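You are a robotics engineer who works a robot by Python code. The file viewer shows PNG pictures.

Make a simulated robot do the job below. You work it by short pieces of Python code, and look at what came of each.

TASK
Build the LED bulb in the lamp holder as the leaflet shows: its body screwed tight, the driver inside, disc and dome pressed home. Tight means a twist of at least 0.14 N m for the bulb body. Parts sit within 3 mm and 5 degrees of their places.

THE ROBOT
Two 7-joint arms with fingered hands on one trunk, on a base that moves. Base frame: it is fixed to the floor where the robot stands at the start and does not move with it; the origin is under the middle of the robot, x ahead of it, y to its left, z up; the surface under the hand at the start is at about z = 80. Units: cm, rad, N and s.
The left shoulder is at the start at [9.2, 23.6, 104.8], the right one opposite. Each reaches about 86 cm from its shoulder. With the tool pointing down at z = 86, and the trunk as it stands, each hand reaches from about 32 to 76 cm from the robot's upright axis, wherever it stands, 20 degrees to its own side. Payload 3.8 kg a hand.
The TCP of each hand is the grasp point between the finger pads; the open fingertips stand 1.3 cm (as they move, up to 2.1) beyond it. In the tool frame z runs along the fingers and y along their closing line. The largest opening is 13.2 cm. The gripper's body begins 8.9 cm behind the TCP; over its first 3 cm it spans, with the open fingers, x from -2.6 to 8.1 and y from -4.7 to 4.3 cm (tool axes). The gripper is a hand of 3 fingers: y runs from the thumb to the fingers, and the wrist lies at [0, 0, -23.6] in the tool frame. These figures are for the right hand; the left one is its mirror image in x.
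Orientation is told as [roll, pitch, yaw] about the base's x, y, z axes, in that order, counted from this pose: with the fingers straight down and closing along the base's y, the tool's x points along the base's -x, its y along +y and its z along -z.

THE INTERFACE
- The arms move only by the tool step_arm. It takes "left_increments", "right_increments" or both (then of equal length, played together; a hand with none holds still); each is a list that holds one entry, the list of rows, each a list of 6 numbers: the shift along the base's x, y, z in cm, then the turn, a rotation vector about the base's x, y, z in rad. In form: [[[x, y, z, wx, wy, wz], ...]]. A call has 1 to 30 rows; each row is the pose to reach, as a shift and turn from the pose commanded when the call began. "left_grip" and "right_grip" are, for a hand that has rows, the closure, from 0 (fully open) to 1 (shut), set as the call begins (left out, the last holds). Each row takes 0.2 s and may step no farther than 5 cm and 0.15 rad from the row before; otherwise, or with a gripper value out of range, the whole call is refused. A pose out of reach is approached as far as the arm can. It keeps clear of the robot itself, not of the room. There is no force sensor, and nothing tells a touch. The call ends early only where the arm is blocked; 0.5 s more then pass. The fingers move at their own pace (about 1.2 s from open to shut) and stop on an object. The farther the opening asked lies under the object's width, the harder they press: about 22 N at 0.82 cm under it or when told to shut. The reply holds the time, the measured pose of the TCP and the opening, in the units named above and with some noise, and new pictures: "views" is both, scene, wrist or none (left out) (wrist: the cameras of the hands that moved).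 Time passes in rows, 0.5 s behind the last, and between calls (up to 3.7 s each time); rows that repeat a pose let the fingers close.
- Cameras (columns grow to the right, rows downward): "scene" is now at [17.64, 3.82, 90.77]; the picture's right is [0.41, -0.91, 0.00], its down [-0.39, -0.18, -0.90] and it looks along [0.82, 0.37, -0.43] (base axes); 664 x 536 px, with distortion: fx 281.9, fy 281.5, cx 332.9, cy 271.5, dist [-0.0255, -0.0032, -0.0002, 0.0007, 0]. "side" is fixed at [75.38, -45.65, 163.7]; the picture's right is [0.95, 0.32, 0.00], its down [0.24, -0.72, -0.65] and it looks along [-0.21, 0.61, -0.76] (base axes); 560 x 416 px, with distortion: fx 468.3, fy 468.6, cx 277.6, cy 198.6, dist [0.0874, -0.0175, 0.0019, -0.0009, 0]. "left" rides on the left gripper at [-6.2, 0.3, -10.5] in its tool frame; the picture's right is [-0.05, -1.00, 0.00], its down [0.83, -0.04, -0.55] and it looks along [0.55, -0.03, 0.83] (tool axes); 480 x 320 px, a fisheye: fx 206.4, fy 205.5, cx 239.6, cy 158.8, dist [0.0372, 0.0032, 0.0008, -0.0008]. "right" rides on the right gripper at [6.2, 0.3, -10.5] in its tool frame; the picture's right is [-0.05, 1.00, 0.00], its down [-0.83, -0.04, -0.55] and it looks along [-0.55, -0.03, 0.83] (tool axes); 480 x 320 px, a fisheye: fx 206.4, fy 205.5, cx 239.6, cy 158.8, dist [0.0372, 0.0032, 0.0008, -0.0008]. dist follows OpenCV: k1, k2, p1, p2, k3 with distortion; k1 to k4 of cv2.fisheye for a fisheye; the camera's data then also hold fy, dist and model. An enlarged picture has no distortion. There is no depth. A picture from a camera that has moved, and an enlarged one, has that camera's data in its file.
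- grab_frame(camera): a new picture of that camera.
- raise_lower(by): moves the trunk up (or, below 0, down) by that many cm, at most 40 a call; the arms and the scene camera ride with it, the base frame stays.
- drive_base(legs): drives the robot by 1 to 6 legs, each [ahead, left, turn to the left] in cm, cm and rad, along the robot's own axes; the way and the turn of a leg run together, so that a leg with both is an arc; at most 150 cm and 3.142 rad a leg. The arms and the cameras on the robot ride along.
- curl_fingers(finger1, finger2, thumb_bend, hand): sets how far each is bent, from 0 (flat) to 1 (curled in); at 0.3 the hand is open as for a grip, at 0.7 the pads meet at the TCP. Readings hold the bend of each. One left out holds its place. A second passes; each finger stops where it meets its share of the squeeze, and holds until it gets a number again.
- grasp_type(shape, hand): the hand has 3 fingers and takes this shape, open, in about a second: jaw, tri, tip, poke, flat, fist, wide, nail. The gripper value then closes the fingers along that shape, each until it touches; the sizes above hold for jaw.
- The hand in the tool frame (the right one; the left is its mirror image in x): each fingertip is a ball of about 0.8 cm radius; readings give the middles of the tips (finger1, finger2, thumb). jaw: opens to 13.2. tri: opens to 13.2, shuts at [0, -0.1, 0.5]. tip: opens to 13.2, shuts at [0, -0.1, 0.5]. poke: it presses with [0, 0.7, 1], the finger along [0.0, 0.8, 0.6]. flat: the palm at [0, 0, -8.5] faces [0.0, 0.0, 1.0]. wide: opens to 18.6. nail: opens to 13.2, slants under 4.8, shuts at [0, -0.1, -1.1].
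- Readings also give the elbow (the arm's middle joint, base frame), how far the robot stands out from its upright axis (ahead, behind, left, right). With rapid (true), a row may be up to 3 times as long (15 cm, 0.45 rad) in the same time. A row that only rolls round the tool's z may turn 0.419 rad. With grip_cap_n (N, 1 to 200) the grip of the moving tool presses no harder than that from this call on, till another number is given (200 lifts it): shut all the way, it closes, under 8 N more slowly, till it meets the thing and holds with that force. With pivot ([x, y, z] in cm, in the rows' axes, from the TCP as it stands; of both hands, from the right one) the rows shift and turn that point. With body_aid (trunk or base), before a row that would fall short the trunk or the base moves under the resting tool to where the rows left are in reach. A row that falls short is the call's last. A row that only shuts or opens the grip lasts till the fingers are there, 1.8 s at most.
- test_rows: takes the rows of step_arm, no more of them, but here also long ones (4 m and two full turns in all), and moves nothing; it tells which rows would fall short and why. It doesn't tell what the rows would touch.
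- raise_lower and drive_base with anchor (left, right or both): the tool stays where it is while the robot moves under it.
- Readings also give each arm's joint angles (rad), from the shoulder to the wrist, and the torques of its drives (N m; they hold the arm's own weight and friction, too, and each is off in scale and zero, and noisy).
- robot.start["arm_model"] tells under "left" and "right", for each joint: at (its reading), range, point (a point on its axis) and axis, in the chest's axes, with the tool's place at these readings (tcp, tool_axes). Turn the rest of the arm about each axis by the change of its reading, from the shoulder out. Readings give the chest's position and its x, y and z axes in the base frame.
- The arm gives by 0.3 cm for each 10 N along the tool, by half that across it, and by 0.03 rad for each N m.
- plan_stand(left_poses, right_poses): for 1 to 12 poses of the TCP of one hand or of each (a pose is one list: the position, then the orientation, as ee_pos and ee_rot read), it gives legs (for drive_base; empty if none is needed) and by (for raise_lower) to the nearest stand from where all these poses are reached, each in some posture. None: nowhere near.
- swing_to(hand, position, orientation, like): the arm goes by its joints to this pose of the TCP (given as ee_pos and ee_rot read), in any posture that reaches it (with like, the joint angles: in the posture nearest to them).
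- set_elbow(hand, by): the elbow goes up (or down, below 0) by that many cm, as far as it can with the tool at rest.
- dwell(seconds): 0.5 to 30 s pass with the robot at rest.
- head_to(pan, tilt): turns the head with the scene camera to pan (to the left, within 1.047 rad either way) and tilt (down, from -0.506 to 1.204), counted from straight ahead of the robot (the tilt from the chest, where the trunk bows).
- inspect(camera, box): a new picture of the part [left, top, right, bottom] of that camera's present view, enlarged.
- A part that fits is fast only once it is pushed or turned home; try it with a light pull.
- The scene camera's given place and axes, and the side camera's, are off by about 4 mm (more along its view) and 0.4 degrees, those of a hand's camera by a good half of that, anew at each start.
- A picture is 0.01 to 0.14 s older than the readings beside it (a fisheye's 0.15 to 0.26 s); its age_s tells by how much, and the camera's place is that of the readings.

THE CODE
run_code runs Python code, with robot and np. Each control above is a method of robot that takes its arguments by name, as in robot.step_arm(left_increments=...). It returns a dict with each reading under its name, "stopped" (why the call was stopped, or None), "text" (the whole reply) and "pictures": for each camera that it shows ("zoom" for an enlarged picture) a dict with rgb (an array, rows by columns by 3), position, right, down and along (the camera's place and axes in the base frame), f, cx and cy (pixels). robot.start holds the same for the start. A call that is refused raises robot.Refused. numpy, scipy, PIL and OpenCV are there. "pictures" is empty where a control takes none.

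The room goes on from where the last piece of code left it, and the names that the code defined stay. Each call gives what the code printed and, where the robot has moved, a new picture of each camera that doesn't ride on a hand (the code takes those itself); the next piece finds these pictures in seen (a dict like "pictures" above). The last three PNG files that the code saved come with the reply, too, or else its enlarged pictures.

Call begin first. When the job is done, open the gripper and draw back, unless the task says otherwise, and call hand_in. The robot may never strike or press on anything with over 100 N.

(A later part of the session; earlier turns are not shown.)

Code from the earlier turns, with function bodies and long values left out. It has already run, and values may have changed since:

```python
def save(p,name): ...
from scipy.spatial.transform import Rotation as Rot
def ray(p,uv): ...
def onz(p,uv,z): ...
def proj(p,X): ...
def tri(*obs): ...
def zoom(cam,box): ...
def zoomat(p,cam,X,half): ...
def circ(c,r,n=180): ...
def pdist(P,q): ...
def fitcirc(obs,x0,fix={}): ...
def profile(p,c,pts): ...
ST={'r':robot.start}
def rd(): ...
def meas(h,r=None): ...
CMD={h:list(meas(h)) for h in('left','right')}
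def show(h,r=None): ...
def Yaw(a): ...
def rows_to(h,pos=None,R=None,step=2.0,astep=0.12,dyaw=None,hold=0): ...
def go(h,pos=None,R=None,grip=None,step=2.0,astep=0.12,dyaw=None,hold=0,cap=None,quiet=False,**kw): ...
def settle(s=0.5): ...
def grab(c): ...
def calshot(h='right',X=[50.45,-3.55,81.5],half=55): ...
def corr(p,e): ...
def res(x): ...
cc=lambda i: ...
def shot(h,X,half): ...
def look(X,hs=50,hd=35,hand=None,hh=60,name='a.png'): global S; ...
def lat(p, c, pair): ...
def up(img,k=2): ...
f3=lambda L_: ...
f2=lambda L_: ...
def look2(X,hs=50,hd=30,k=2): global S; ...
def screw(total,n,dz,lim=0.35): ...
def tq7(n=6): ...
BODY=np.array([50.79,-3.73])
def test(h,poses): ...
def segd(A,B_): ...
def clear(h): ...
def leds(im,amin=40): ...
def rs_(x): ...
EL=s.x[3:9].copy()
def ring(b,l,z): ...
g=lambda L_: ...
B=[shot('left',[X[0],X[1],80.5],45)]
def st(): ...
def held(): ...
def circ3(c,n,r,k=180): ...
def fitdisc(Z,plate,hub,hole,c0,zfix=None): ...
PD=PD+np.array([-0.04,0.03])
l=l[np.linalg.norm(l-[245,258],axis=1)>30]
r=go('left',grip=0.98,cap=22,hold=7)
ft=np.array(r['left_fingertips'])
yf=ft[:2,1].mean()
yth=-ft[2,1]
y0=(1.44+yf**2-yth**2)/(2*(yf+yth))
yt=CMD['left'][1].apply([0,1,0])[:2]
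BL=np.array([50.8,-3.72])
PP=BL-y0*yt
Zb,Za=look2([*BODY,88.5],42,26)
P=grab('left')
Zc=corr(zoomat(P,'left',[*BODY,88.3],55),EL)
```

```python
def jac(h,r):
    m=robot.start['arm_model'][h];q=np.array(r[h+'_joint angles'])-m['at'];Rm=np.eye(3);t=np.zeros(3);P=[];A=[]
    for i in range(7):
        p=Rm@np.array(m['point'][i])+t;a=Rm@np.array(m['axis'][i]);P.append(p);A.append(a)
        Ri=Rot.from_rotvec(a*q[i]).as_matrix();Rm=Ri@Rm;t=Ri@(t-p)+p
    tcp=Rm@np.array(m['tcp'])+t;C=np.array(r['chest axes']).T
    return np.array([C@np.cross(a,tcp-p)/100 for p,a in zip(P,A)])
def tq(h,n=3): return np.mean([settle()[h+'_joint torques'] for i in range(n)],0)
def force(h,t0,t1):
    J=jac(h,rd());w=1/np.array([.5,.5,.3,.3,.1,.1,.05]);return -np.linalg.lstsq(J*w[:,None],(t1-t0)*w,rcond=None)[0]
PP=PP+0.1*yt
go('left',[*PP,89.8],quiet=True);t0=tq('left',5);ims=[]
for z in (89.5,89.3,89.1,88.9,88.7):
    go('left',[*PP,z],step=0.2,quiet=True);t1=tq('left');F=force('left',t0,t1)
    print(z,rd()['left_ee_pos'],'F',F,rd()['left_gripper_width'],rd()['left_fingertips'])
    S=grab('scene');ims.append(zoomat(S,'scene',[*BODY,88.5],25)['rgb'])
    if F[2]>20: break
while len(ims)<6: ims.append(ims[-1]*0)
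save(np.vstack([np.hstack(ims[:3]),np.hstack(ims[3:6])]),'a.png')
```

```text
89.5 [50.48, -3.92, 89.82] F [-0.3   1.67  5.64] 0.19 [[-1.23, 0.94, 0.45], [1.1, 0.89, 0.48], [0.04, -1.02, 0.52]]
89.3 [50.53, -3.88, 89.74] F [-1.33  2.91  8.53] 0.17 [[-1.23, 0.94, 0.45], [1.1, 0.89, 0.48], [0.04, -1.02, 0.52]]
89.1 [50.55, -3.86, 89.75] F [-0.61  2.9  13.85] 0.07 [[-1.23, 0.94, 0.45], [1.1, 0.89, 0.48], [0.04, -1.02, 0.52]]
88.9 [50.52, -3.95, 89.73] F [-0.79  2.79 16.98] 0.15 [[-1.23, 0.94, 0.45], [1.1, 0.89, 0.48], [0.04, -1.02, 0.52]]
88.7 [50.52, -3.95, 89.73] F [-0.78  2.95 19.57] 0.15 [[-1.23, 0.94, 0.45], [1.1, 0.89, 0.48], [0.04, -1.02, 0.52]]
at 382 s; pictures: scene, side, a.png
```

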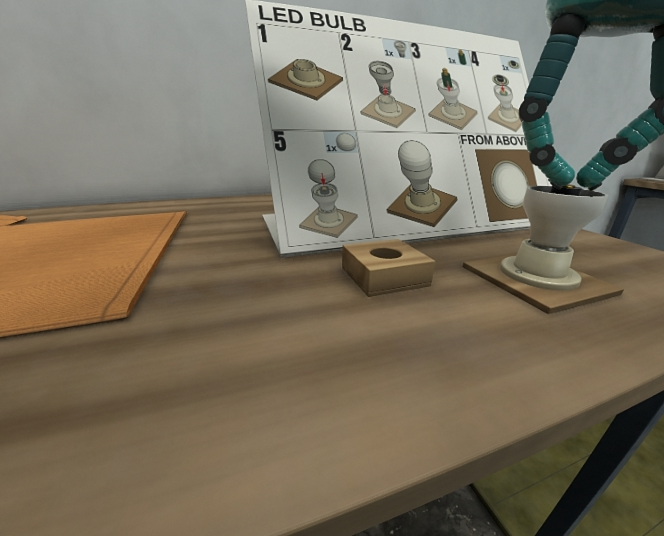

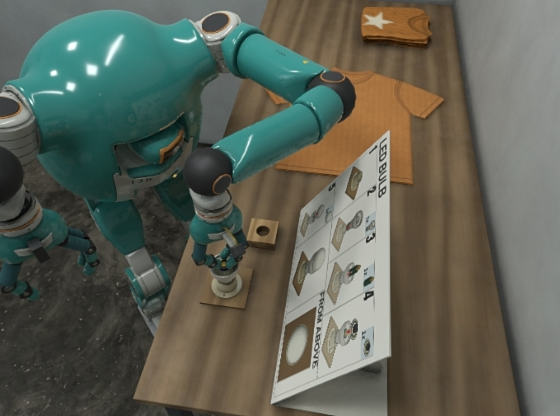

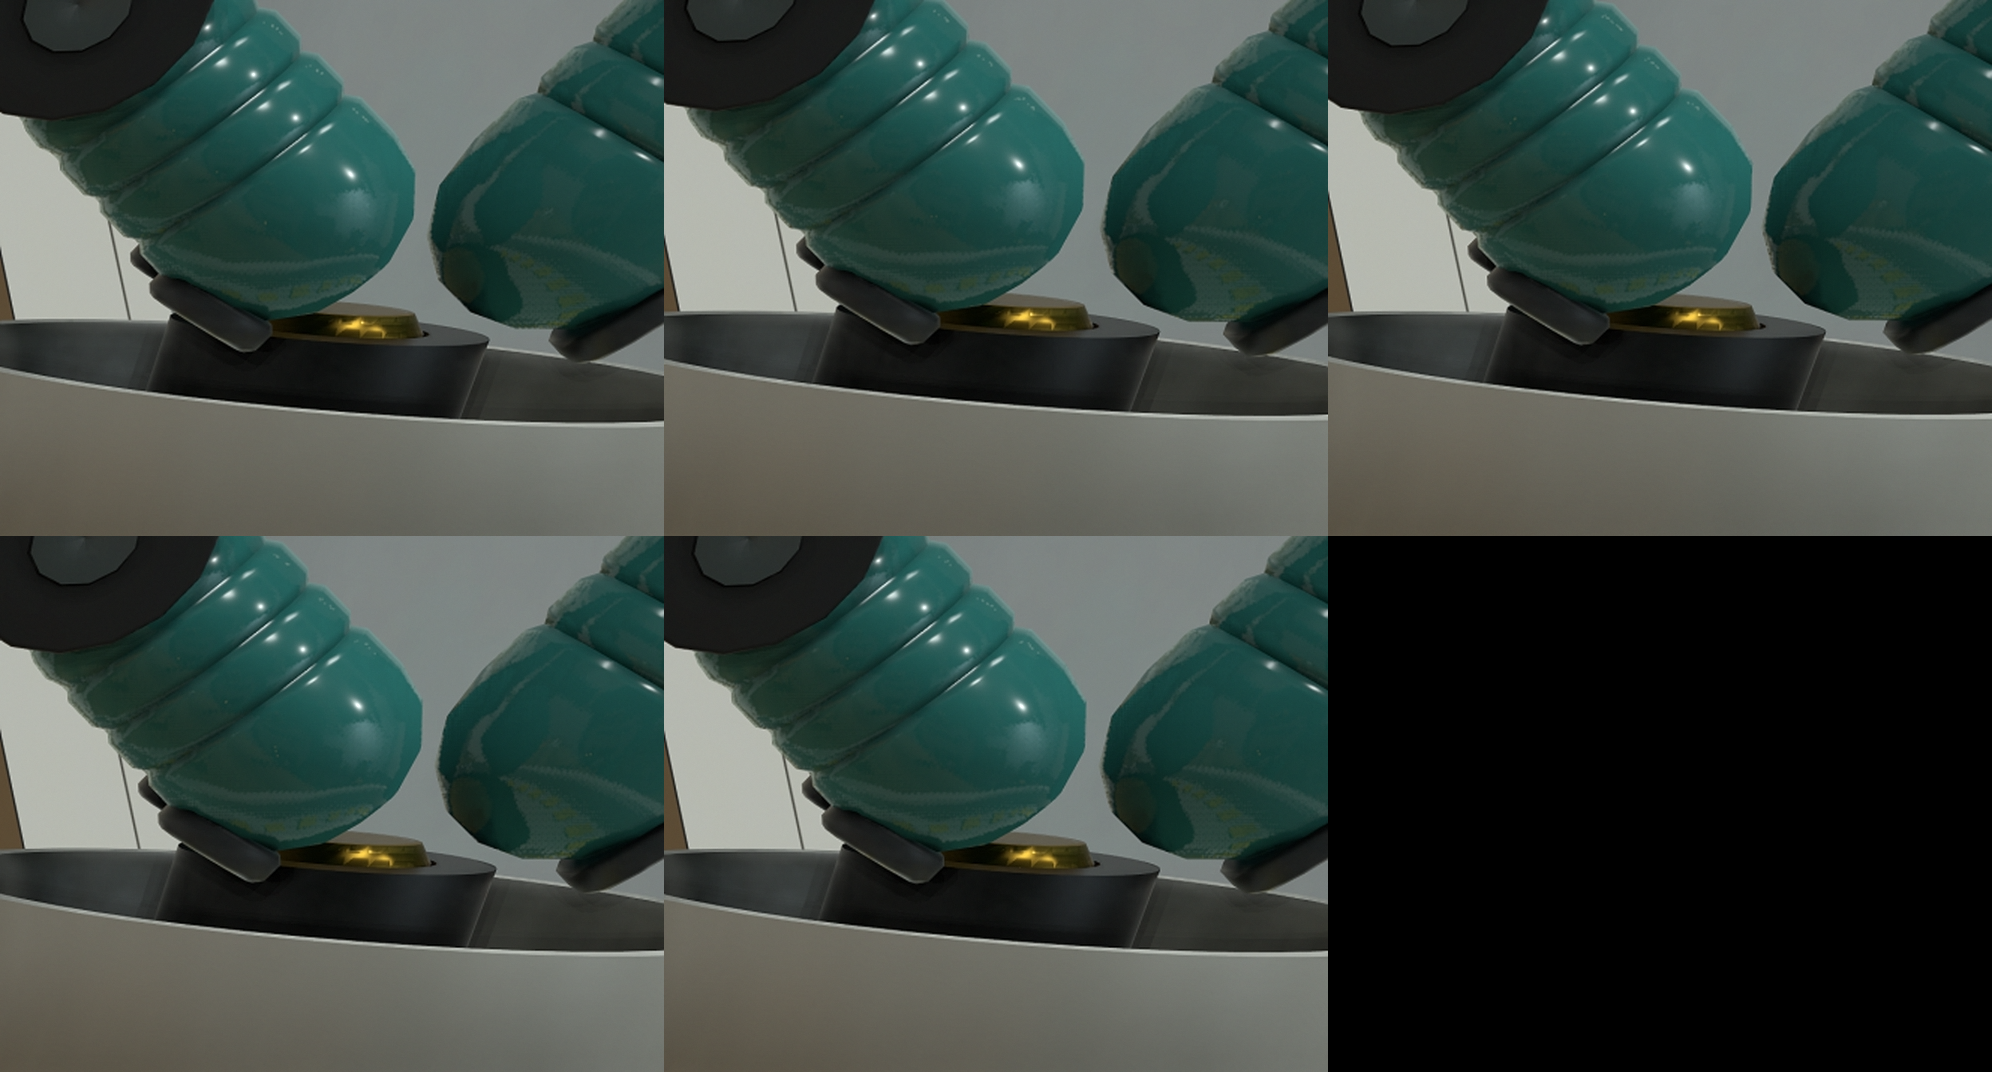

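```python
go('left',[*PP,91.5],step=0.5,hold=1)
S=grab('scene');Zb=zoomat(S,'scene',[*BODY,88],42);save(up(Zb['rgb']),'a.png')
save(up(zoom('scene',[295,172,355,220])['rgb']),'b.png')
```

```text
left t 383.1 pos [50.68 -3.81 91.45] rot [-0.003, 0.002, -0.71] w 0.18 q [ 2.13  0.62 -1.18  1.64 -1.44  1.71 -0.21] tq [15.41  3.93  6.63 -0.31  0.13  0.11 -0.05] stop None
at 383 s; pictures: scene, side, a.png, b.png
```

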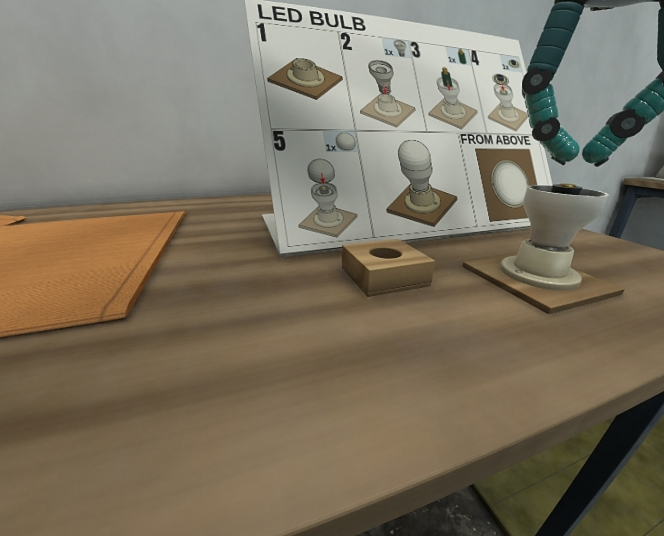

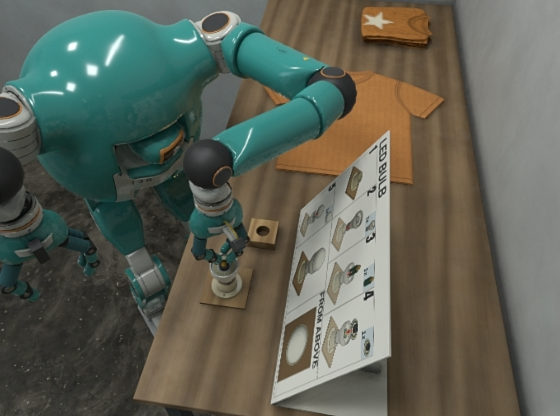

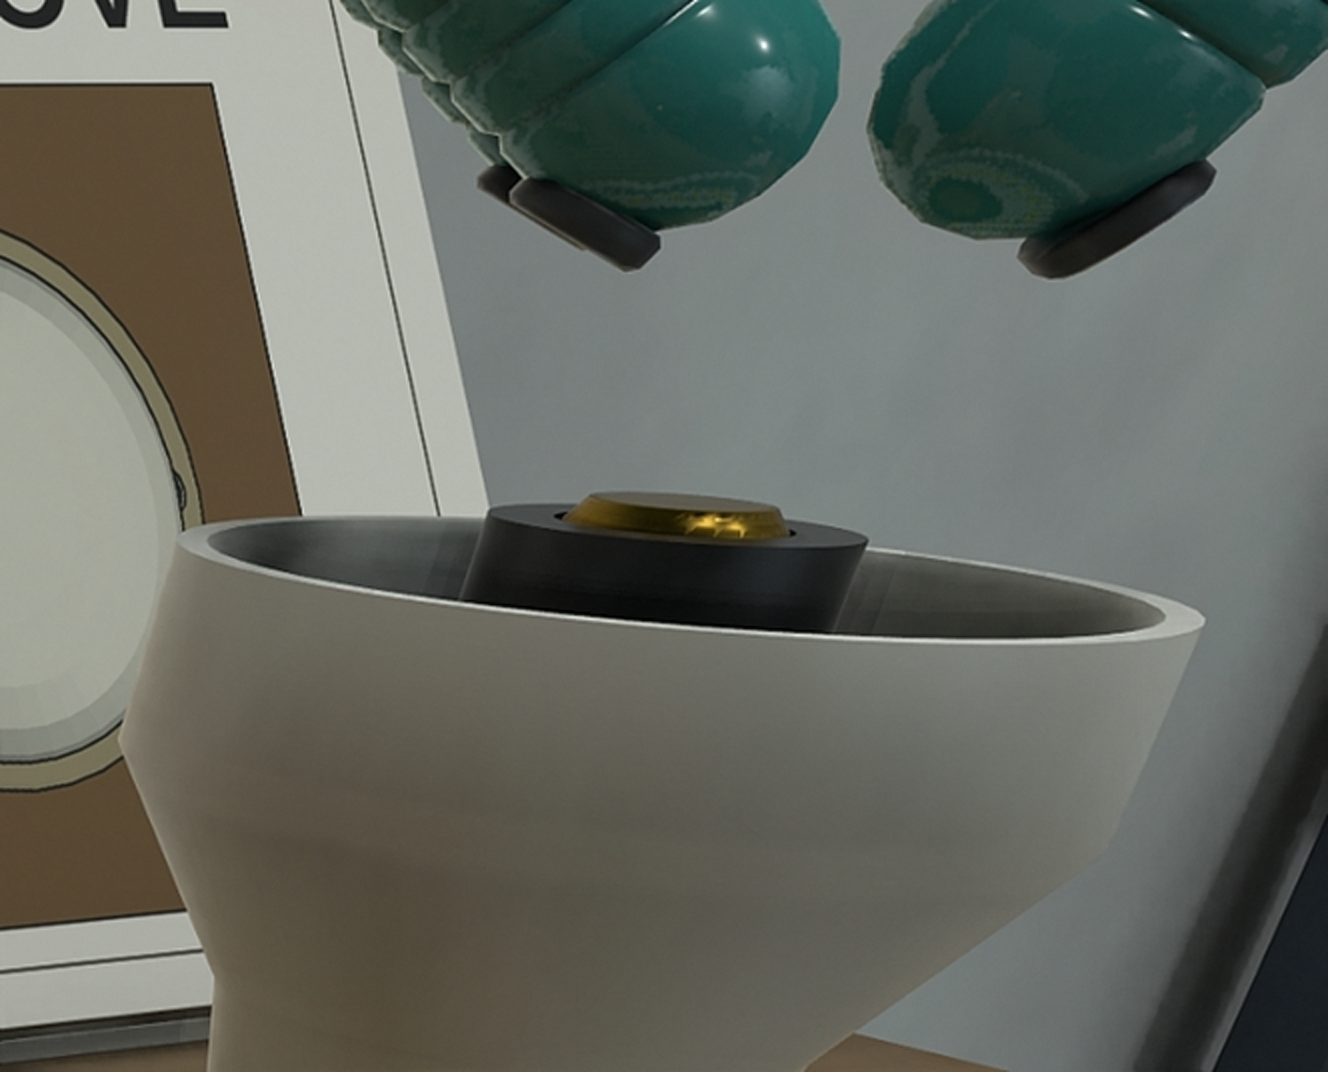

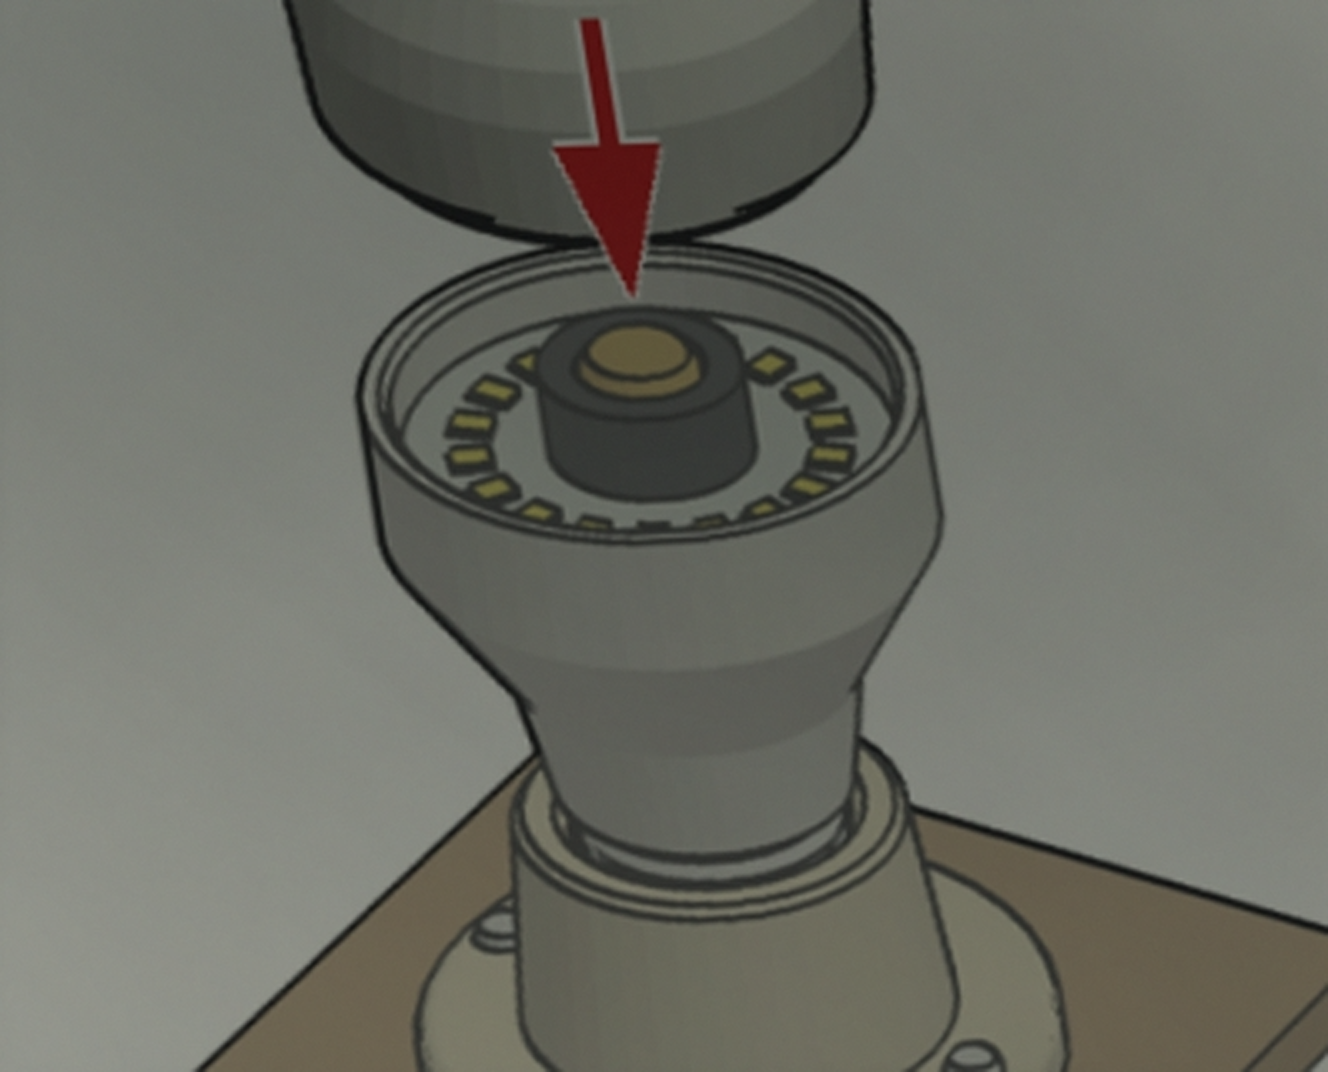

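```python
go('left',[*BL,93],quiet=True)
ST['r']=robot.grasp_type(shape='nail',hand='left')
PP=BL-0.15*yt
go('left',[*PP,90],grip=0.83,hold=5,quiet=True)
go('left',[*PP,88.0],step=0.5,hold=1);st()
S=grab('scene');Zb=zoomat(S,'scene',[*BODY,88.3],36);save(up(Zb['rgb']),'a.png')
```

```text
left t 387.8 pos [50.75 -3.87 88.03] rot [-0.003, 0.003, -0.71] w 2.22 q [ 2.07  0.61 -1.22  1.66 -1.49  1.66 -0.2 ] tq [15.14  3.47  6.91  0.45 -0.02  0.05 -0.05] stop None
2.22 [[-1.22, 1.9, -1.1], [1.19, 1.98, -0.95], [-0.01, -1.94, -1.13]]
at 388 s; pictures: scene, side, a.png
```

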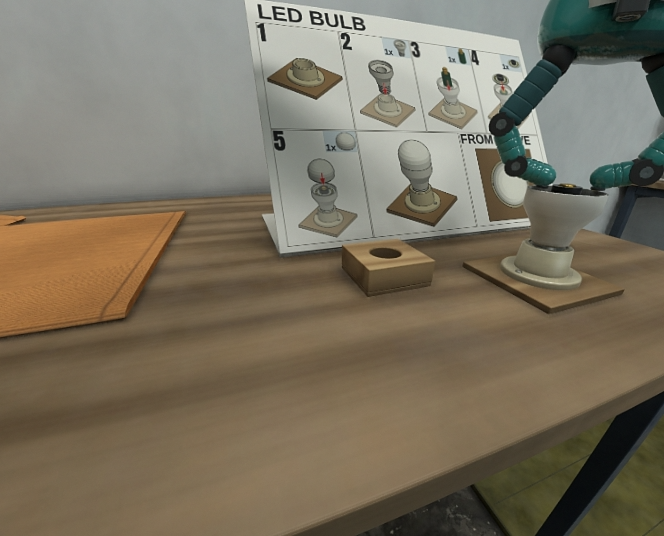

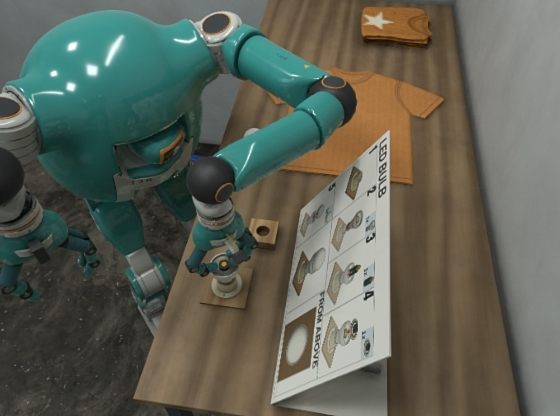

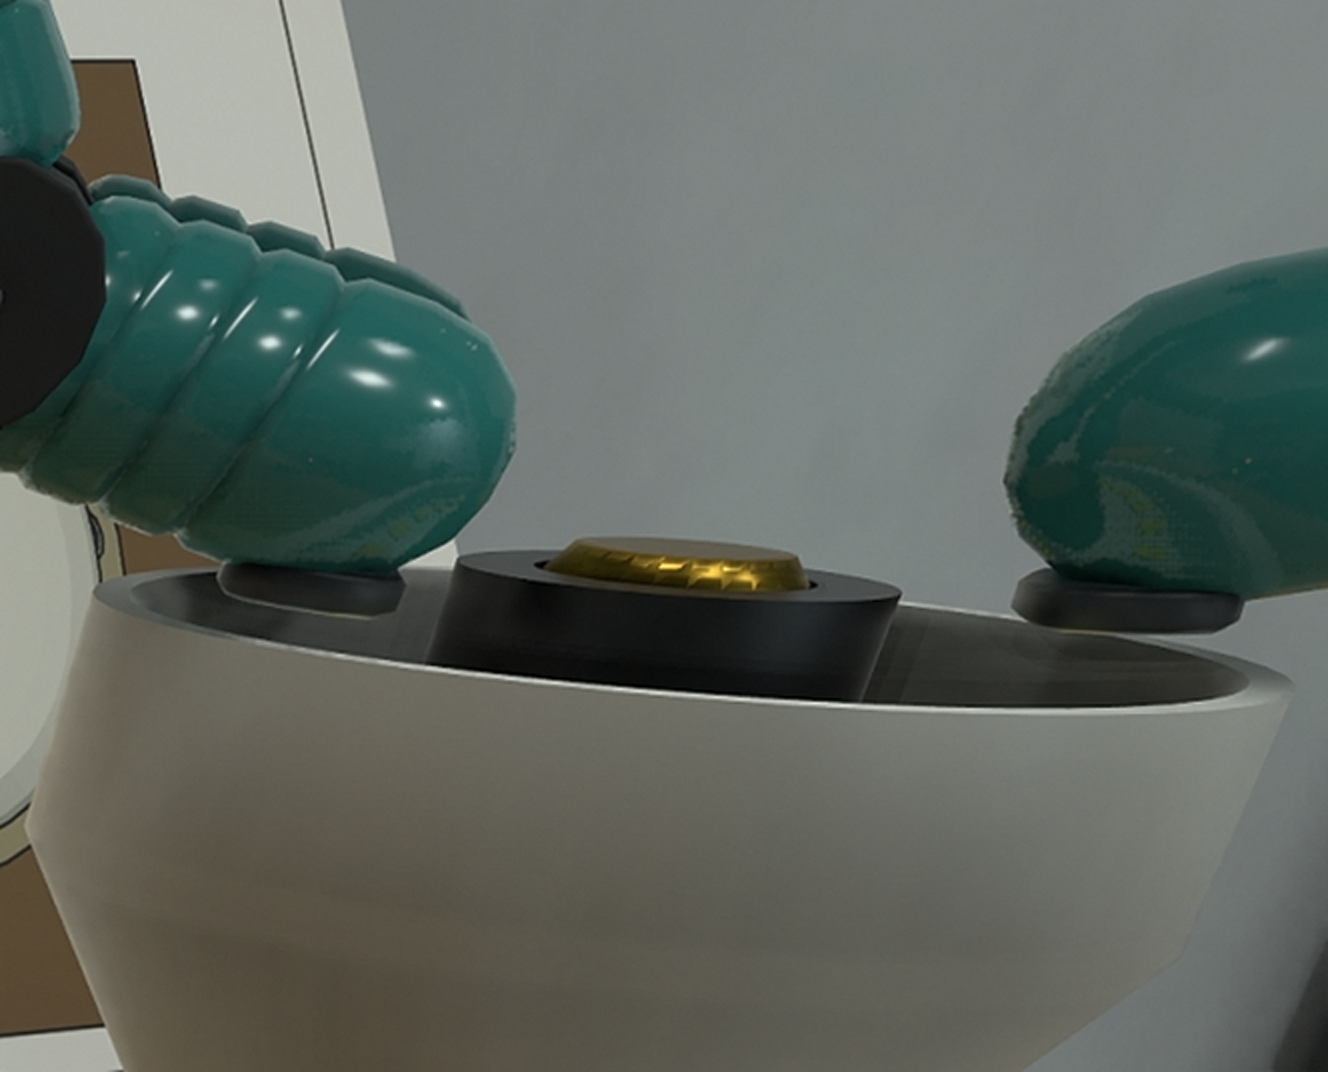

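```python
go('left',[*(PP-0.05*yt),87.83],hold=1)
r=go('left',grip=1.0,cap=4,hold=9);st()
t0=tq('left',5)
S=grab('scene');Z0=zoomat(S,'scene',[*BODY,88.3],30)
ims=[Z0['rgb']]
for z in (87.95,88.07):
    go('left',[*(PP-0.05*yt),z],hold=1,quiet=True);t1=tq('left',5);print(z,rd()['left_ee_pos'],force('left',t0,t1));st()
    S=grab('scene');ims.append(zoomat(S,'scene',[*BODY,88.3],30)['rgb'])
save(np.hstack(ims),'a.png')
```

```text
left t 388.3 pos [50.71 -4.   87.82] rot [-0.003, 0.002, -0.71] w 2.21 q [ 2.07  0.61 -1.22  1.66 -1.5   1.66 -0.2 ] tq [15.14  3.34  6.71  0.43  0.01 -0.01  0.01] stop None
left t 391.1 pos [50.72 -3.96 87.82] rot [-0.003, 0.002, -0.71] w 1.05 q [ 2.07  0.61 -1.22  1.66 -1.5   1.66 -0.2 ] tq [15.56  3.57  7.2   0.31 -0.04 -0.43 -0.02] stop None
1.05 [[-1.17, 1.2, -1.06], [1.2, 1.32, -0.99], [-0.03, -1.48, -1.16]]
87.95 [50.72, -3.96, 87.83] [-0.11  0.85 -1.57]
1.05 [[-1.17, 1.2, -1.06], [1.2, 1.32, -0.99], [-0.03, -1.48, -1.16]]
88.07 [50.72, -3.96, 87.83] [-0.1   0.92 -1.57]
1.05 [[-1.17, 1.2, -1.06], [1.2, 1.32, -0.99], [-0.03, -1.48, -1.16]]
at 400 s; pictures: scene, side, a.png
```

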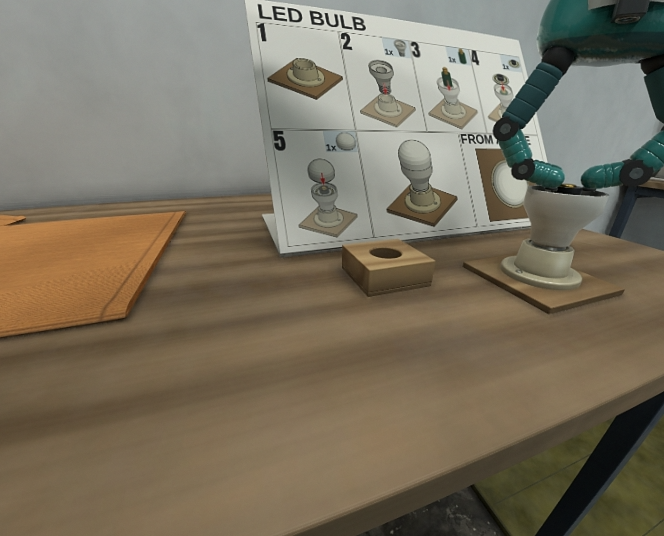

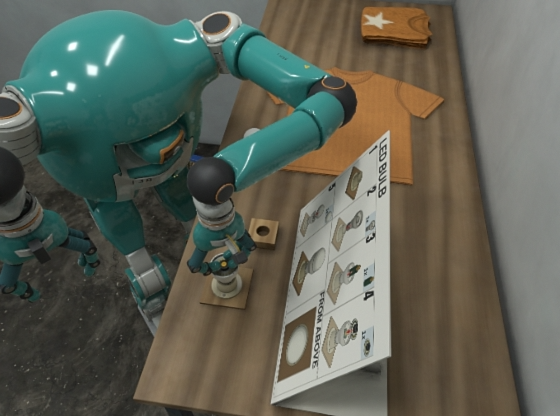

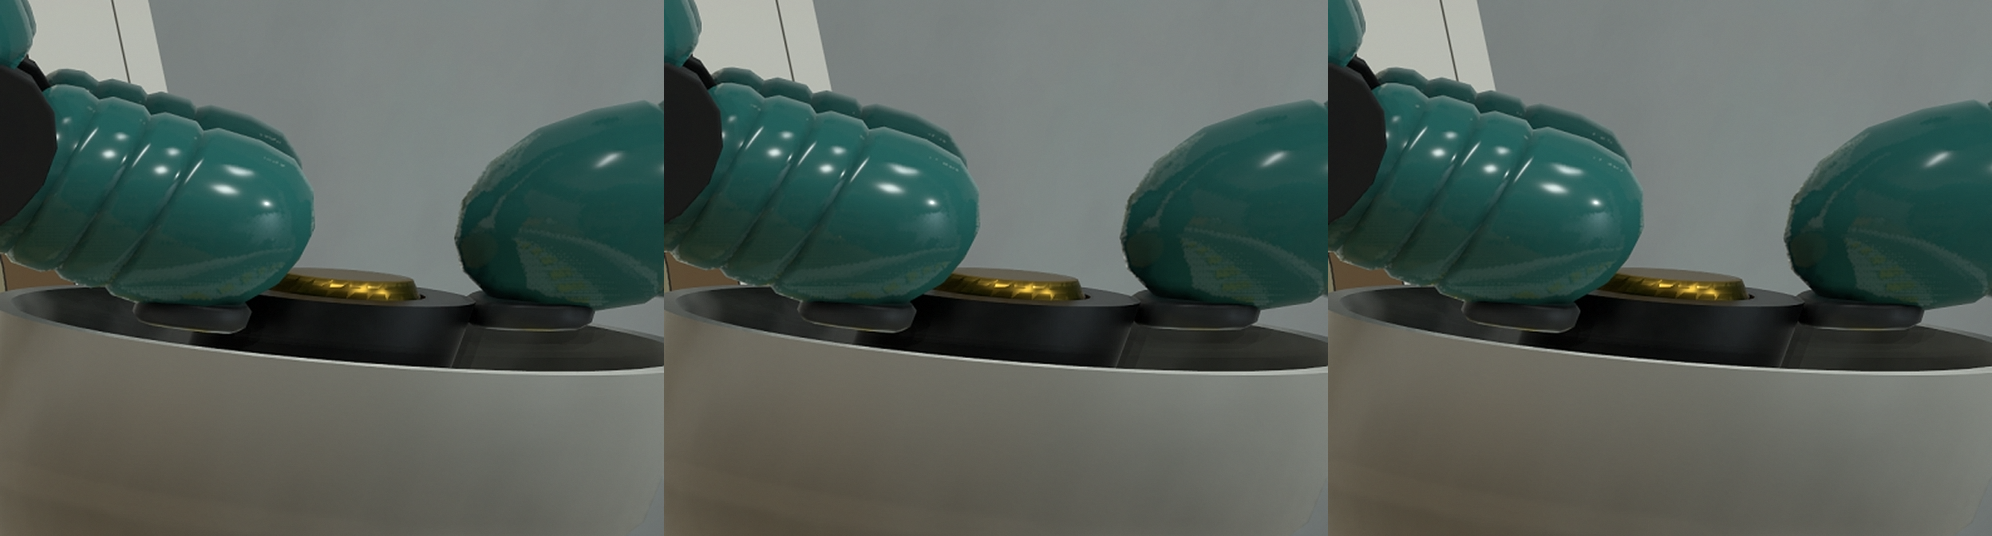

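```python
ims=[]
for z in (88.2,88.35,88.5):
    go('left',[*(PP-0.05*yt),z],hold=1,quiet=True);t1=tq('left',4);F=force('left',t0,t1);print(z,rd()['left_ee_pos'],F);st()
    S=grab('scene');ims.append(zoomat(S,'scene',[*BODY,88.3],30)['rgb'])
    if F[2]<-3.5 or rd()['left_ee_pos'][2]>88.02: break
save(np.hstack(ims),'a.png')
```

```text
88.2 [50.51, -3.96, 88.15] [-0.59 -2.09  0.21]
0.02 [[-1.25, 0.44, -1.12], [1.24, 0.27, -1.05], [-0.03, -0.64, -1.16]]
at 403 s; pictures: scene, side, a.png
```

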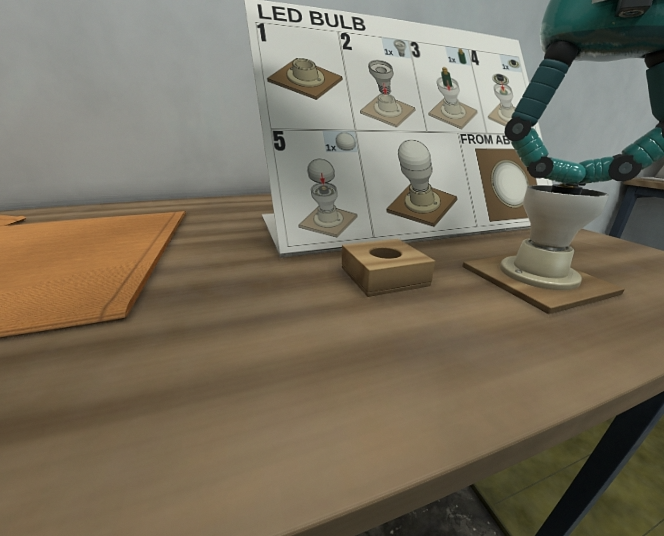

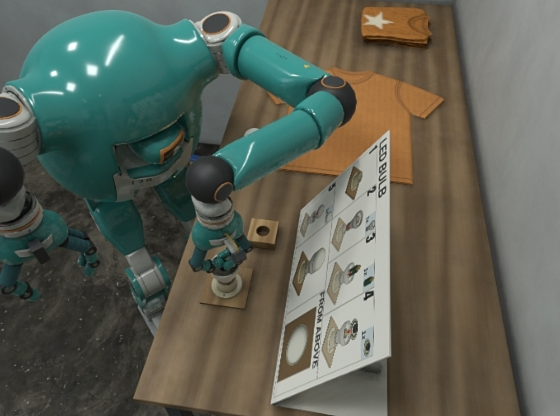

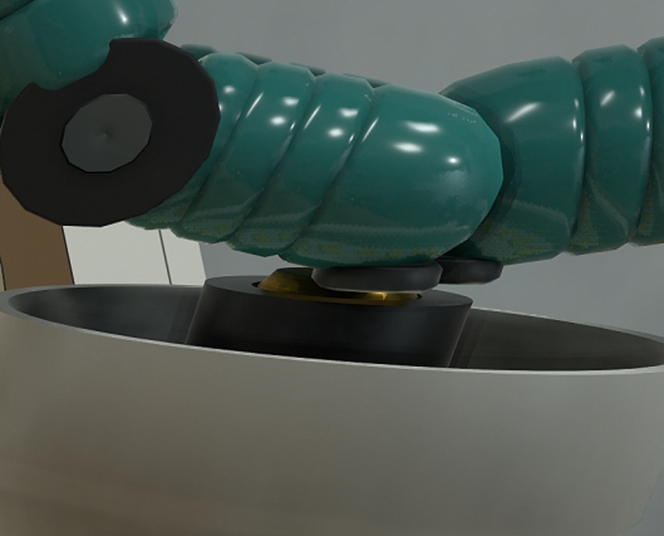

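```python
go('left',[*BL,89.5],step=0.5,quiet=True)
go('left',[*BL,93],grip=0.8,quiet=True)
ST['r']=robot.grasp_type(shape='jaw',hand='left')
PP=BL-0.65*yt
go('left',[*PP,91],grip=0.98,cap=22,hold=7,quiet=True)
go('left',[*PP,90.1],step=0.4,quiet=True);t0=tq('left',4);ims=[]
for z in (89.6,89.2,88.8,88.6):
    go('left',[*PP,z],step=0.2,quiet=True);t1=tq('left',2);F=force('left',t0,t1)
    print(z,rd()['left_ee_pos'],'F',F,rd()['left_gripper_width'])
    if F[2]>20: break
S=grab('scene');ims.append(zoomat(S,'scene',[*BODY,88.5],30)['rgb'])
go('left',[*PP,91],step=0.4,quiet=True)
go('left',[*BL,94],grip=0.55,hold=2);clear('left')
S=grab('scene');Zb=zoomat(S,'scene',[*BODY,88.3],36);ims.append(Zb['rgb']);save(np.hstack(ims),'a.png')
Zc=shot('left',[*BODY,88],40);save(up(Zc['rgb']),'b.png')
```

```text
89.6 [50.48, -4.18, 89.75] F [0.48 0.34 3.58] 0.27
89.2 [50.49, -4.16, 89.72] F [ 1.14  1.93 12.22] 0.32
88.8 [50.48, -4.17, 89.73] F [ 1.34  1.97 18.32] 0.27
88.6 [50.45, -4.2, 89.74] F [ 1.45  2.26 22.45] 0.29
left t 420.6 pos [50.81 -3.61 94.05] rot [-0.002, 0.002, -0.708] w 5.81 q [ 2.17  0.63 -1.16  1.62 -1.4   1.74 -0.22] tq [14.95  3.74  6.56 -0.42  0.02  0.17 -0.02] stop None
elbow [ 62.36  23.56 112.4 ] forearm-edge 12.9 forearm-top 12.9 hand-edge 27.7
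at 421 s; pictures: scene, side, a.png, b.png
```

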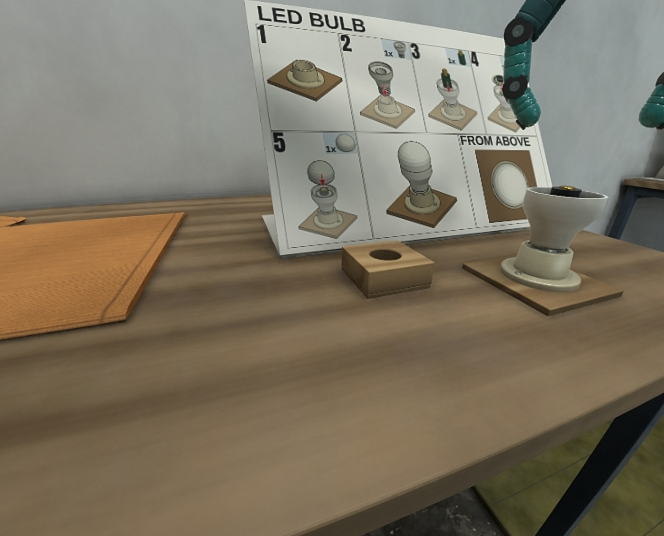

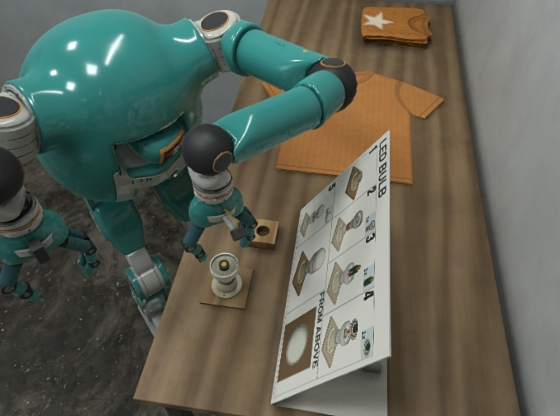

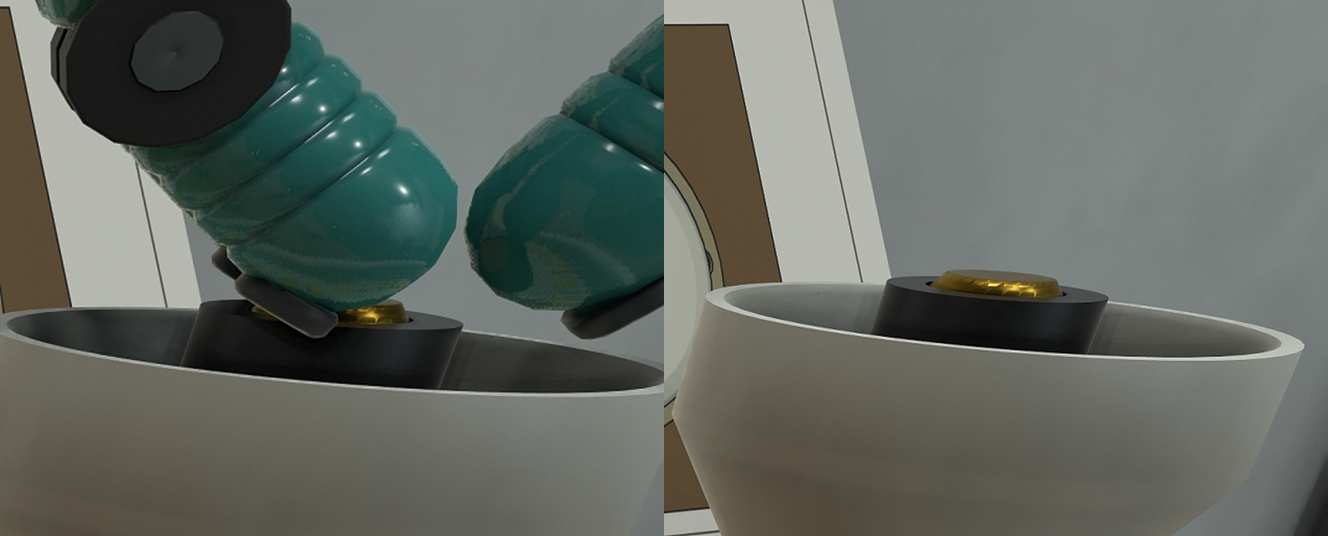

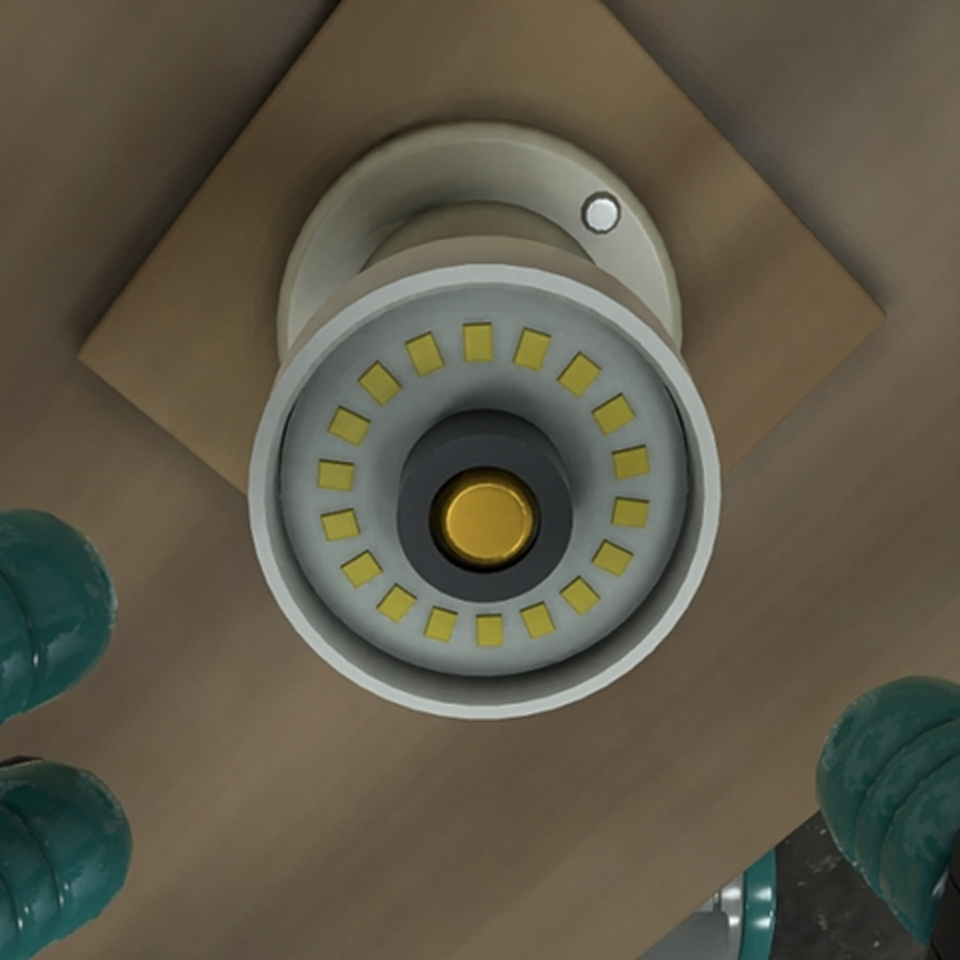

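```python
go('left',[48,-1,97],Yaw(-0.573),quiet=True)
r=robot.drive_base(legs=[[-5.9,-5.4,0],[0,0,0.573],[-5.5,-20,0]]);ST['r']=r;print(r['stopped'],r['robot x, y, heading'])
settle();CMD['left']=list(meas('left'));CMD['right']=list(meas('right'));show('left');show('right')
DOME=np.array([41.1,37.4])
print(test('left',[([44,20,95],Yaw(0)),([*DOME,93],Yaw(0)),([*DOME,82],Yaw(0)),([*DOME,93],Yaw(0)),([*BODY,93],Yaw(0)),([*BODY,89],Yaw(0))]))
S=grab('scene');Zd=zoomat(S,'scene',[*DOME,81.8],30);save(up(Zd['rgb']),'a.png')
```

```text
None [0.31, 2.6, 0.014]
left t 427.7 pos [43.09  0.27 97.05] rot [-0.004, -0.004, 0.01] w 5.84 q [ 2.26  0.69 -1.17  1.75 -1.29  1.73  0.03] tq [14.21  3.87  6.33 -0.95  0.06  0.06 -0.03] stop None
right t 427.7 pos [ 39.05 -24.83  98.16] rot [-0.002, 0.0, 0.012] w 6.51 q [ 2.02  1.71 -1.01  2.22  2.04 -1.76 -0.51] tq [ 7.73  3.05  4.34 -1.19 -0.14  0.12  0.04] stop None
every row is in reach
left fingertips at the last pose, as now bent (base frame): [[52.0, 0.0, 88.4], [49.6, 0.0, 88.3], [50.8, -7.5, 88.5]]
at 428 s; pictures: scene, side, a.png
```

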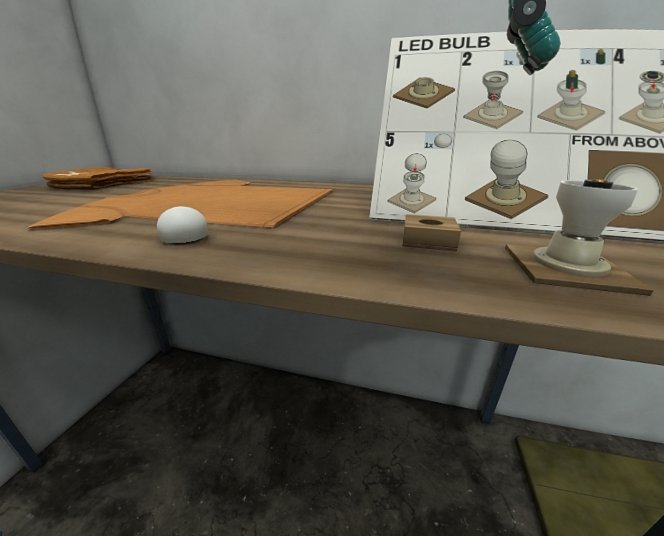

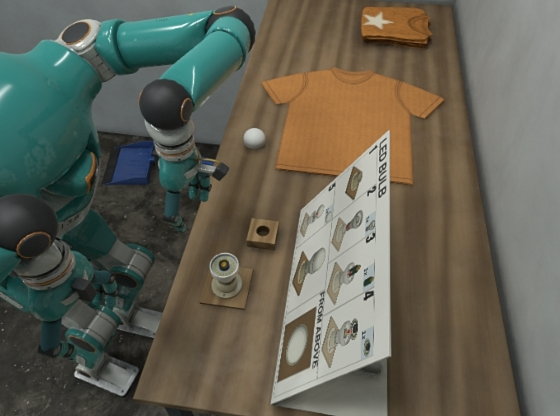

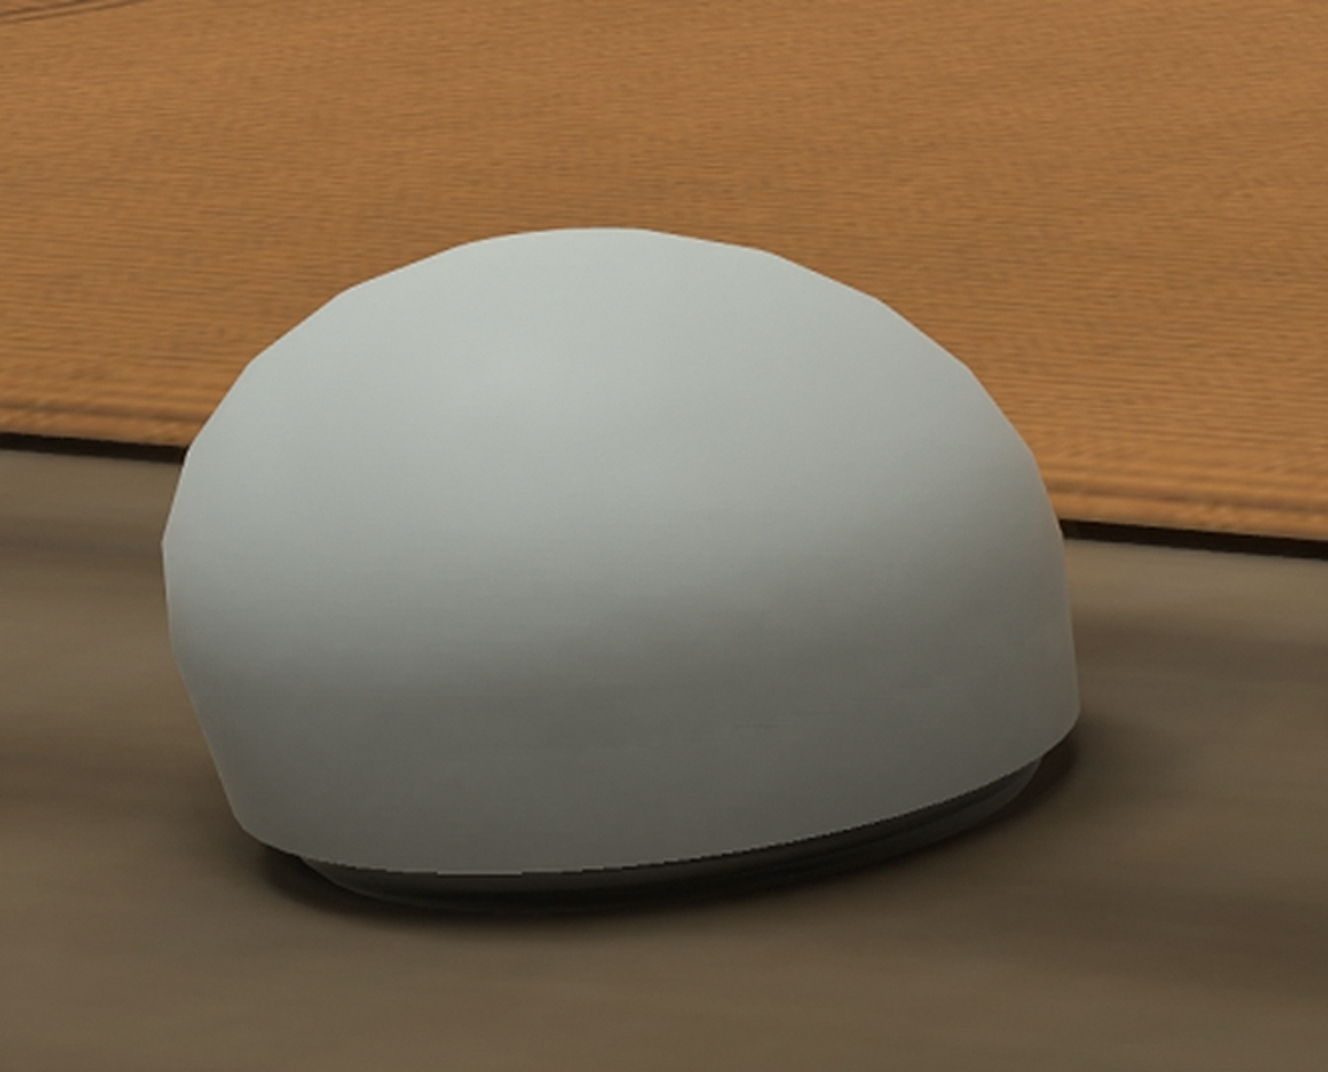

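```python
for q in ([(243,825),(1079,712)],[(175,650),(1063,540)],[(162,542),(1032,452)],[(190,448),(963,363)],[(610,228),(610,228)],[(305,865),(1040,770)]): print(lat(Zd,DOME,f2(q)))
CMD['left'][1]=Yaw(0.012)
go('left',[*BL,94],Yaw(-0.8),quiet=True);BB=[];TT=[]
for dy in (0,1.5,1.5):
    if dy: go('left',dyaw=dy,astep=0.3,quiet=True)
    b=shot('left',[*BODY,88],40);l=leds(b['rgb']);l=l[np.linalg.norm(l-np.median(l,0),axis=1)>45];BB.append(ring(b,l,87.4));TT.append(rd()['left_ee_pos']);print(len(l),BB[-1],TT[-1])
print(np.mean(BB,0),np.mean(TT,0),CMD['left'][0])
go('left',[44,20,95],dyaw=-2.2,step=3,astep=0.2,quiet=True)
go('left',[*DOME,92],grip=0.3,hold=2,quiet=True)
B=[]
for dy in (-1.0,1.5,1.5):
    go('left',dyaw=dy,astep=0.3,quiet=True);B.append(shot('left',[*DOME,81.8],38));show('left')
save(np.hstack([b['rgb'] for b in B]),'a.png')
```

```text
[ 0.28 80.17  2.69]
[ 0.27 81.44  2.81]
[ 0.27 82.14  2.71]
[ 0.28 82.79  2.4 ]
[-0.09 83.96  0.  ]
[ 0.3  79.8   2.37]
18 [50.91 -3.67  1.73] [50.76, -3.76, 93.88]
18 [50.78 -3.68  1.74] [50.8, -3.74, 93.85]
18 [50.83 -3.8   1.75] [50.83, -3.81, 94.02]
[50.84 -3.72  1.74] [50.8  -3.77 93.92] [50.8  -3.72 94.  ]
Traceback (most recent call last):
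  File "code73", line 9, in <module>
    go('left',[44,20,95],dyaw=-2.2,step=3,astep=0.2,quiet=True)
    ~~^^^^^^^^^^^^^^^^^^^^^^^^^^^^^^^^^^^^^^^^^^^^^^^^^^^^^^^^^
  File "code7", line 31, in go
    r=robot.step_arm(**a,**kw);ST['r']=r
Refused: row 1 steps farther than a row can; nothing moved
at 434 s; pictures: scene, side, 760_zoom.png, 764_zoom.png, 768_zoom.png
```

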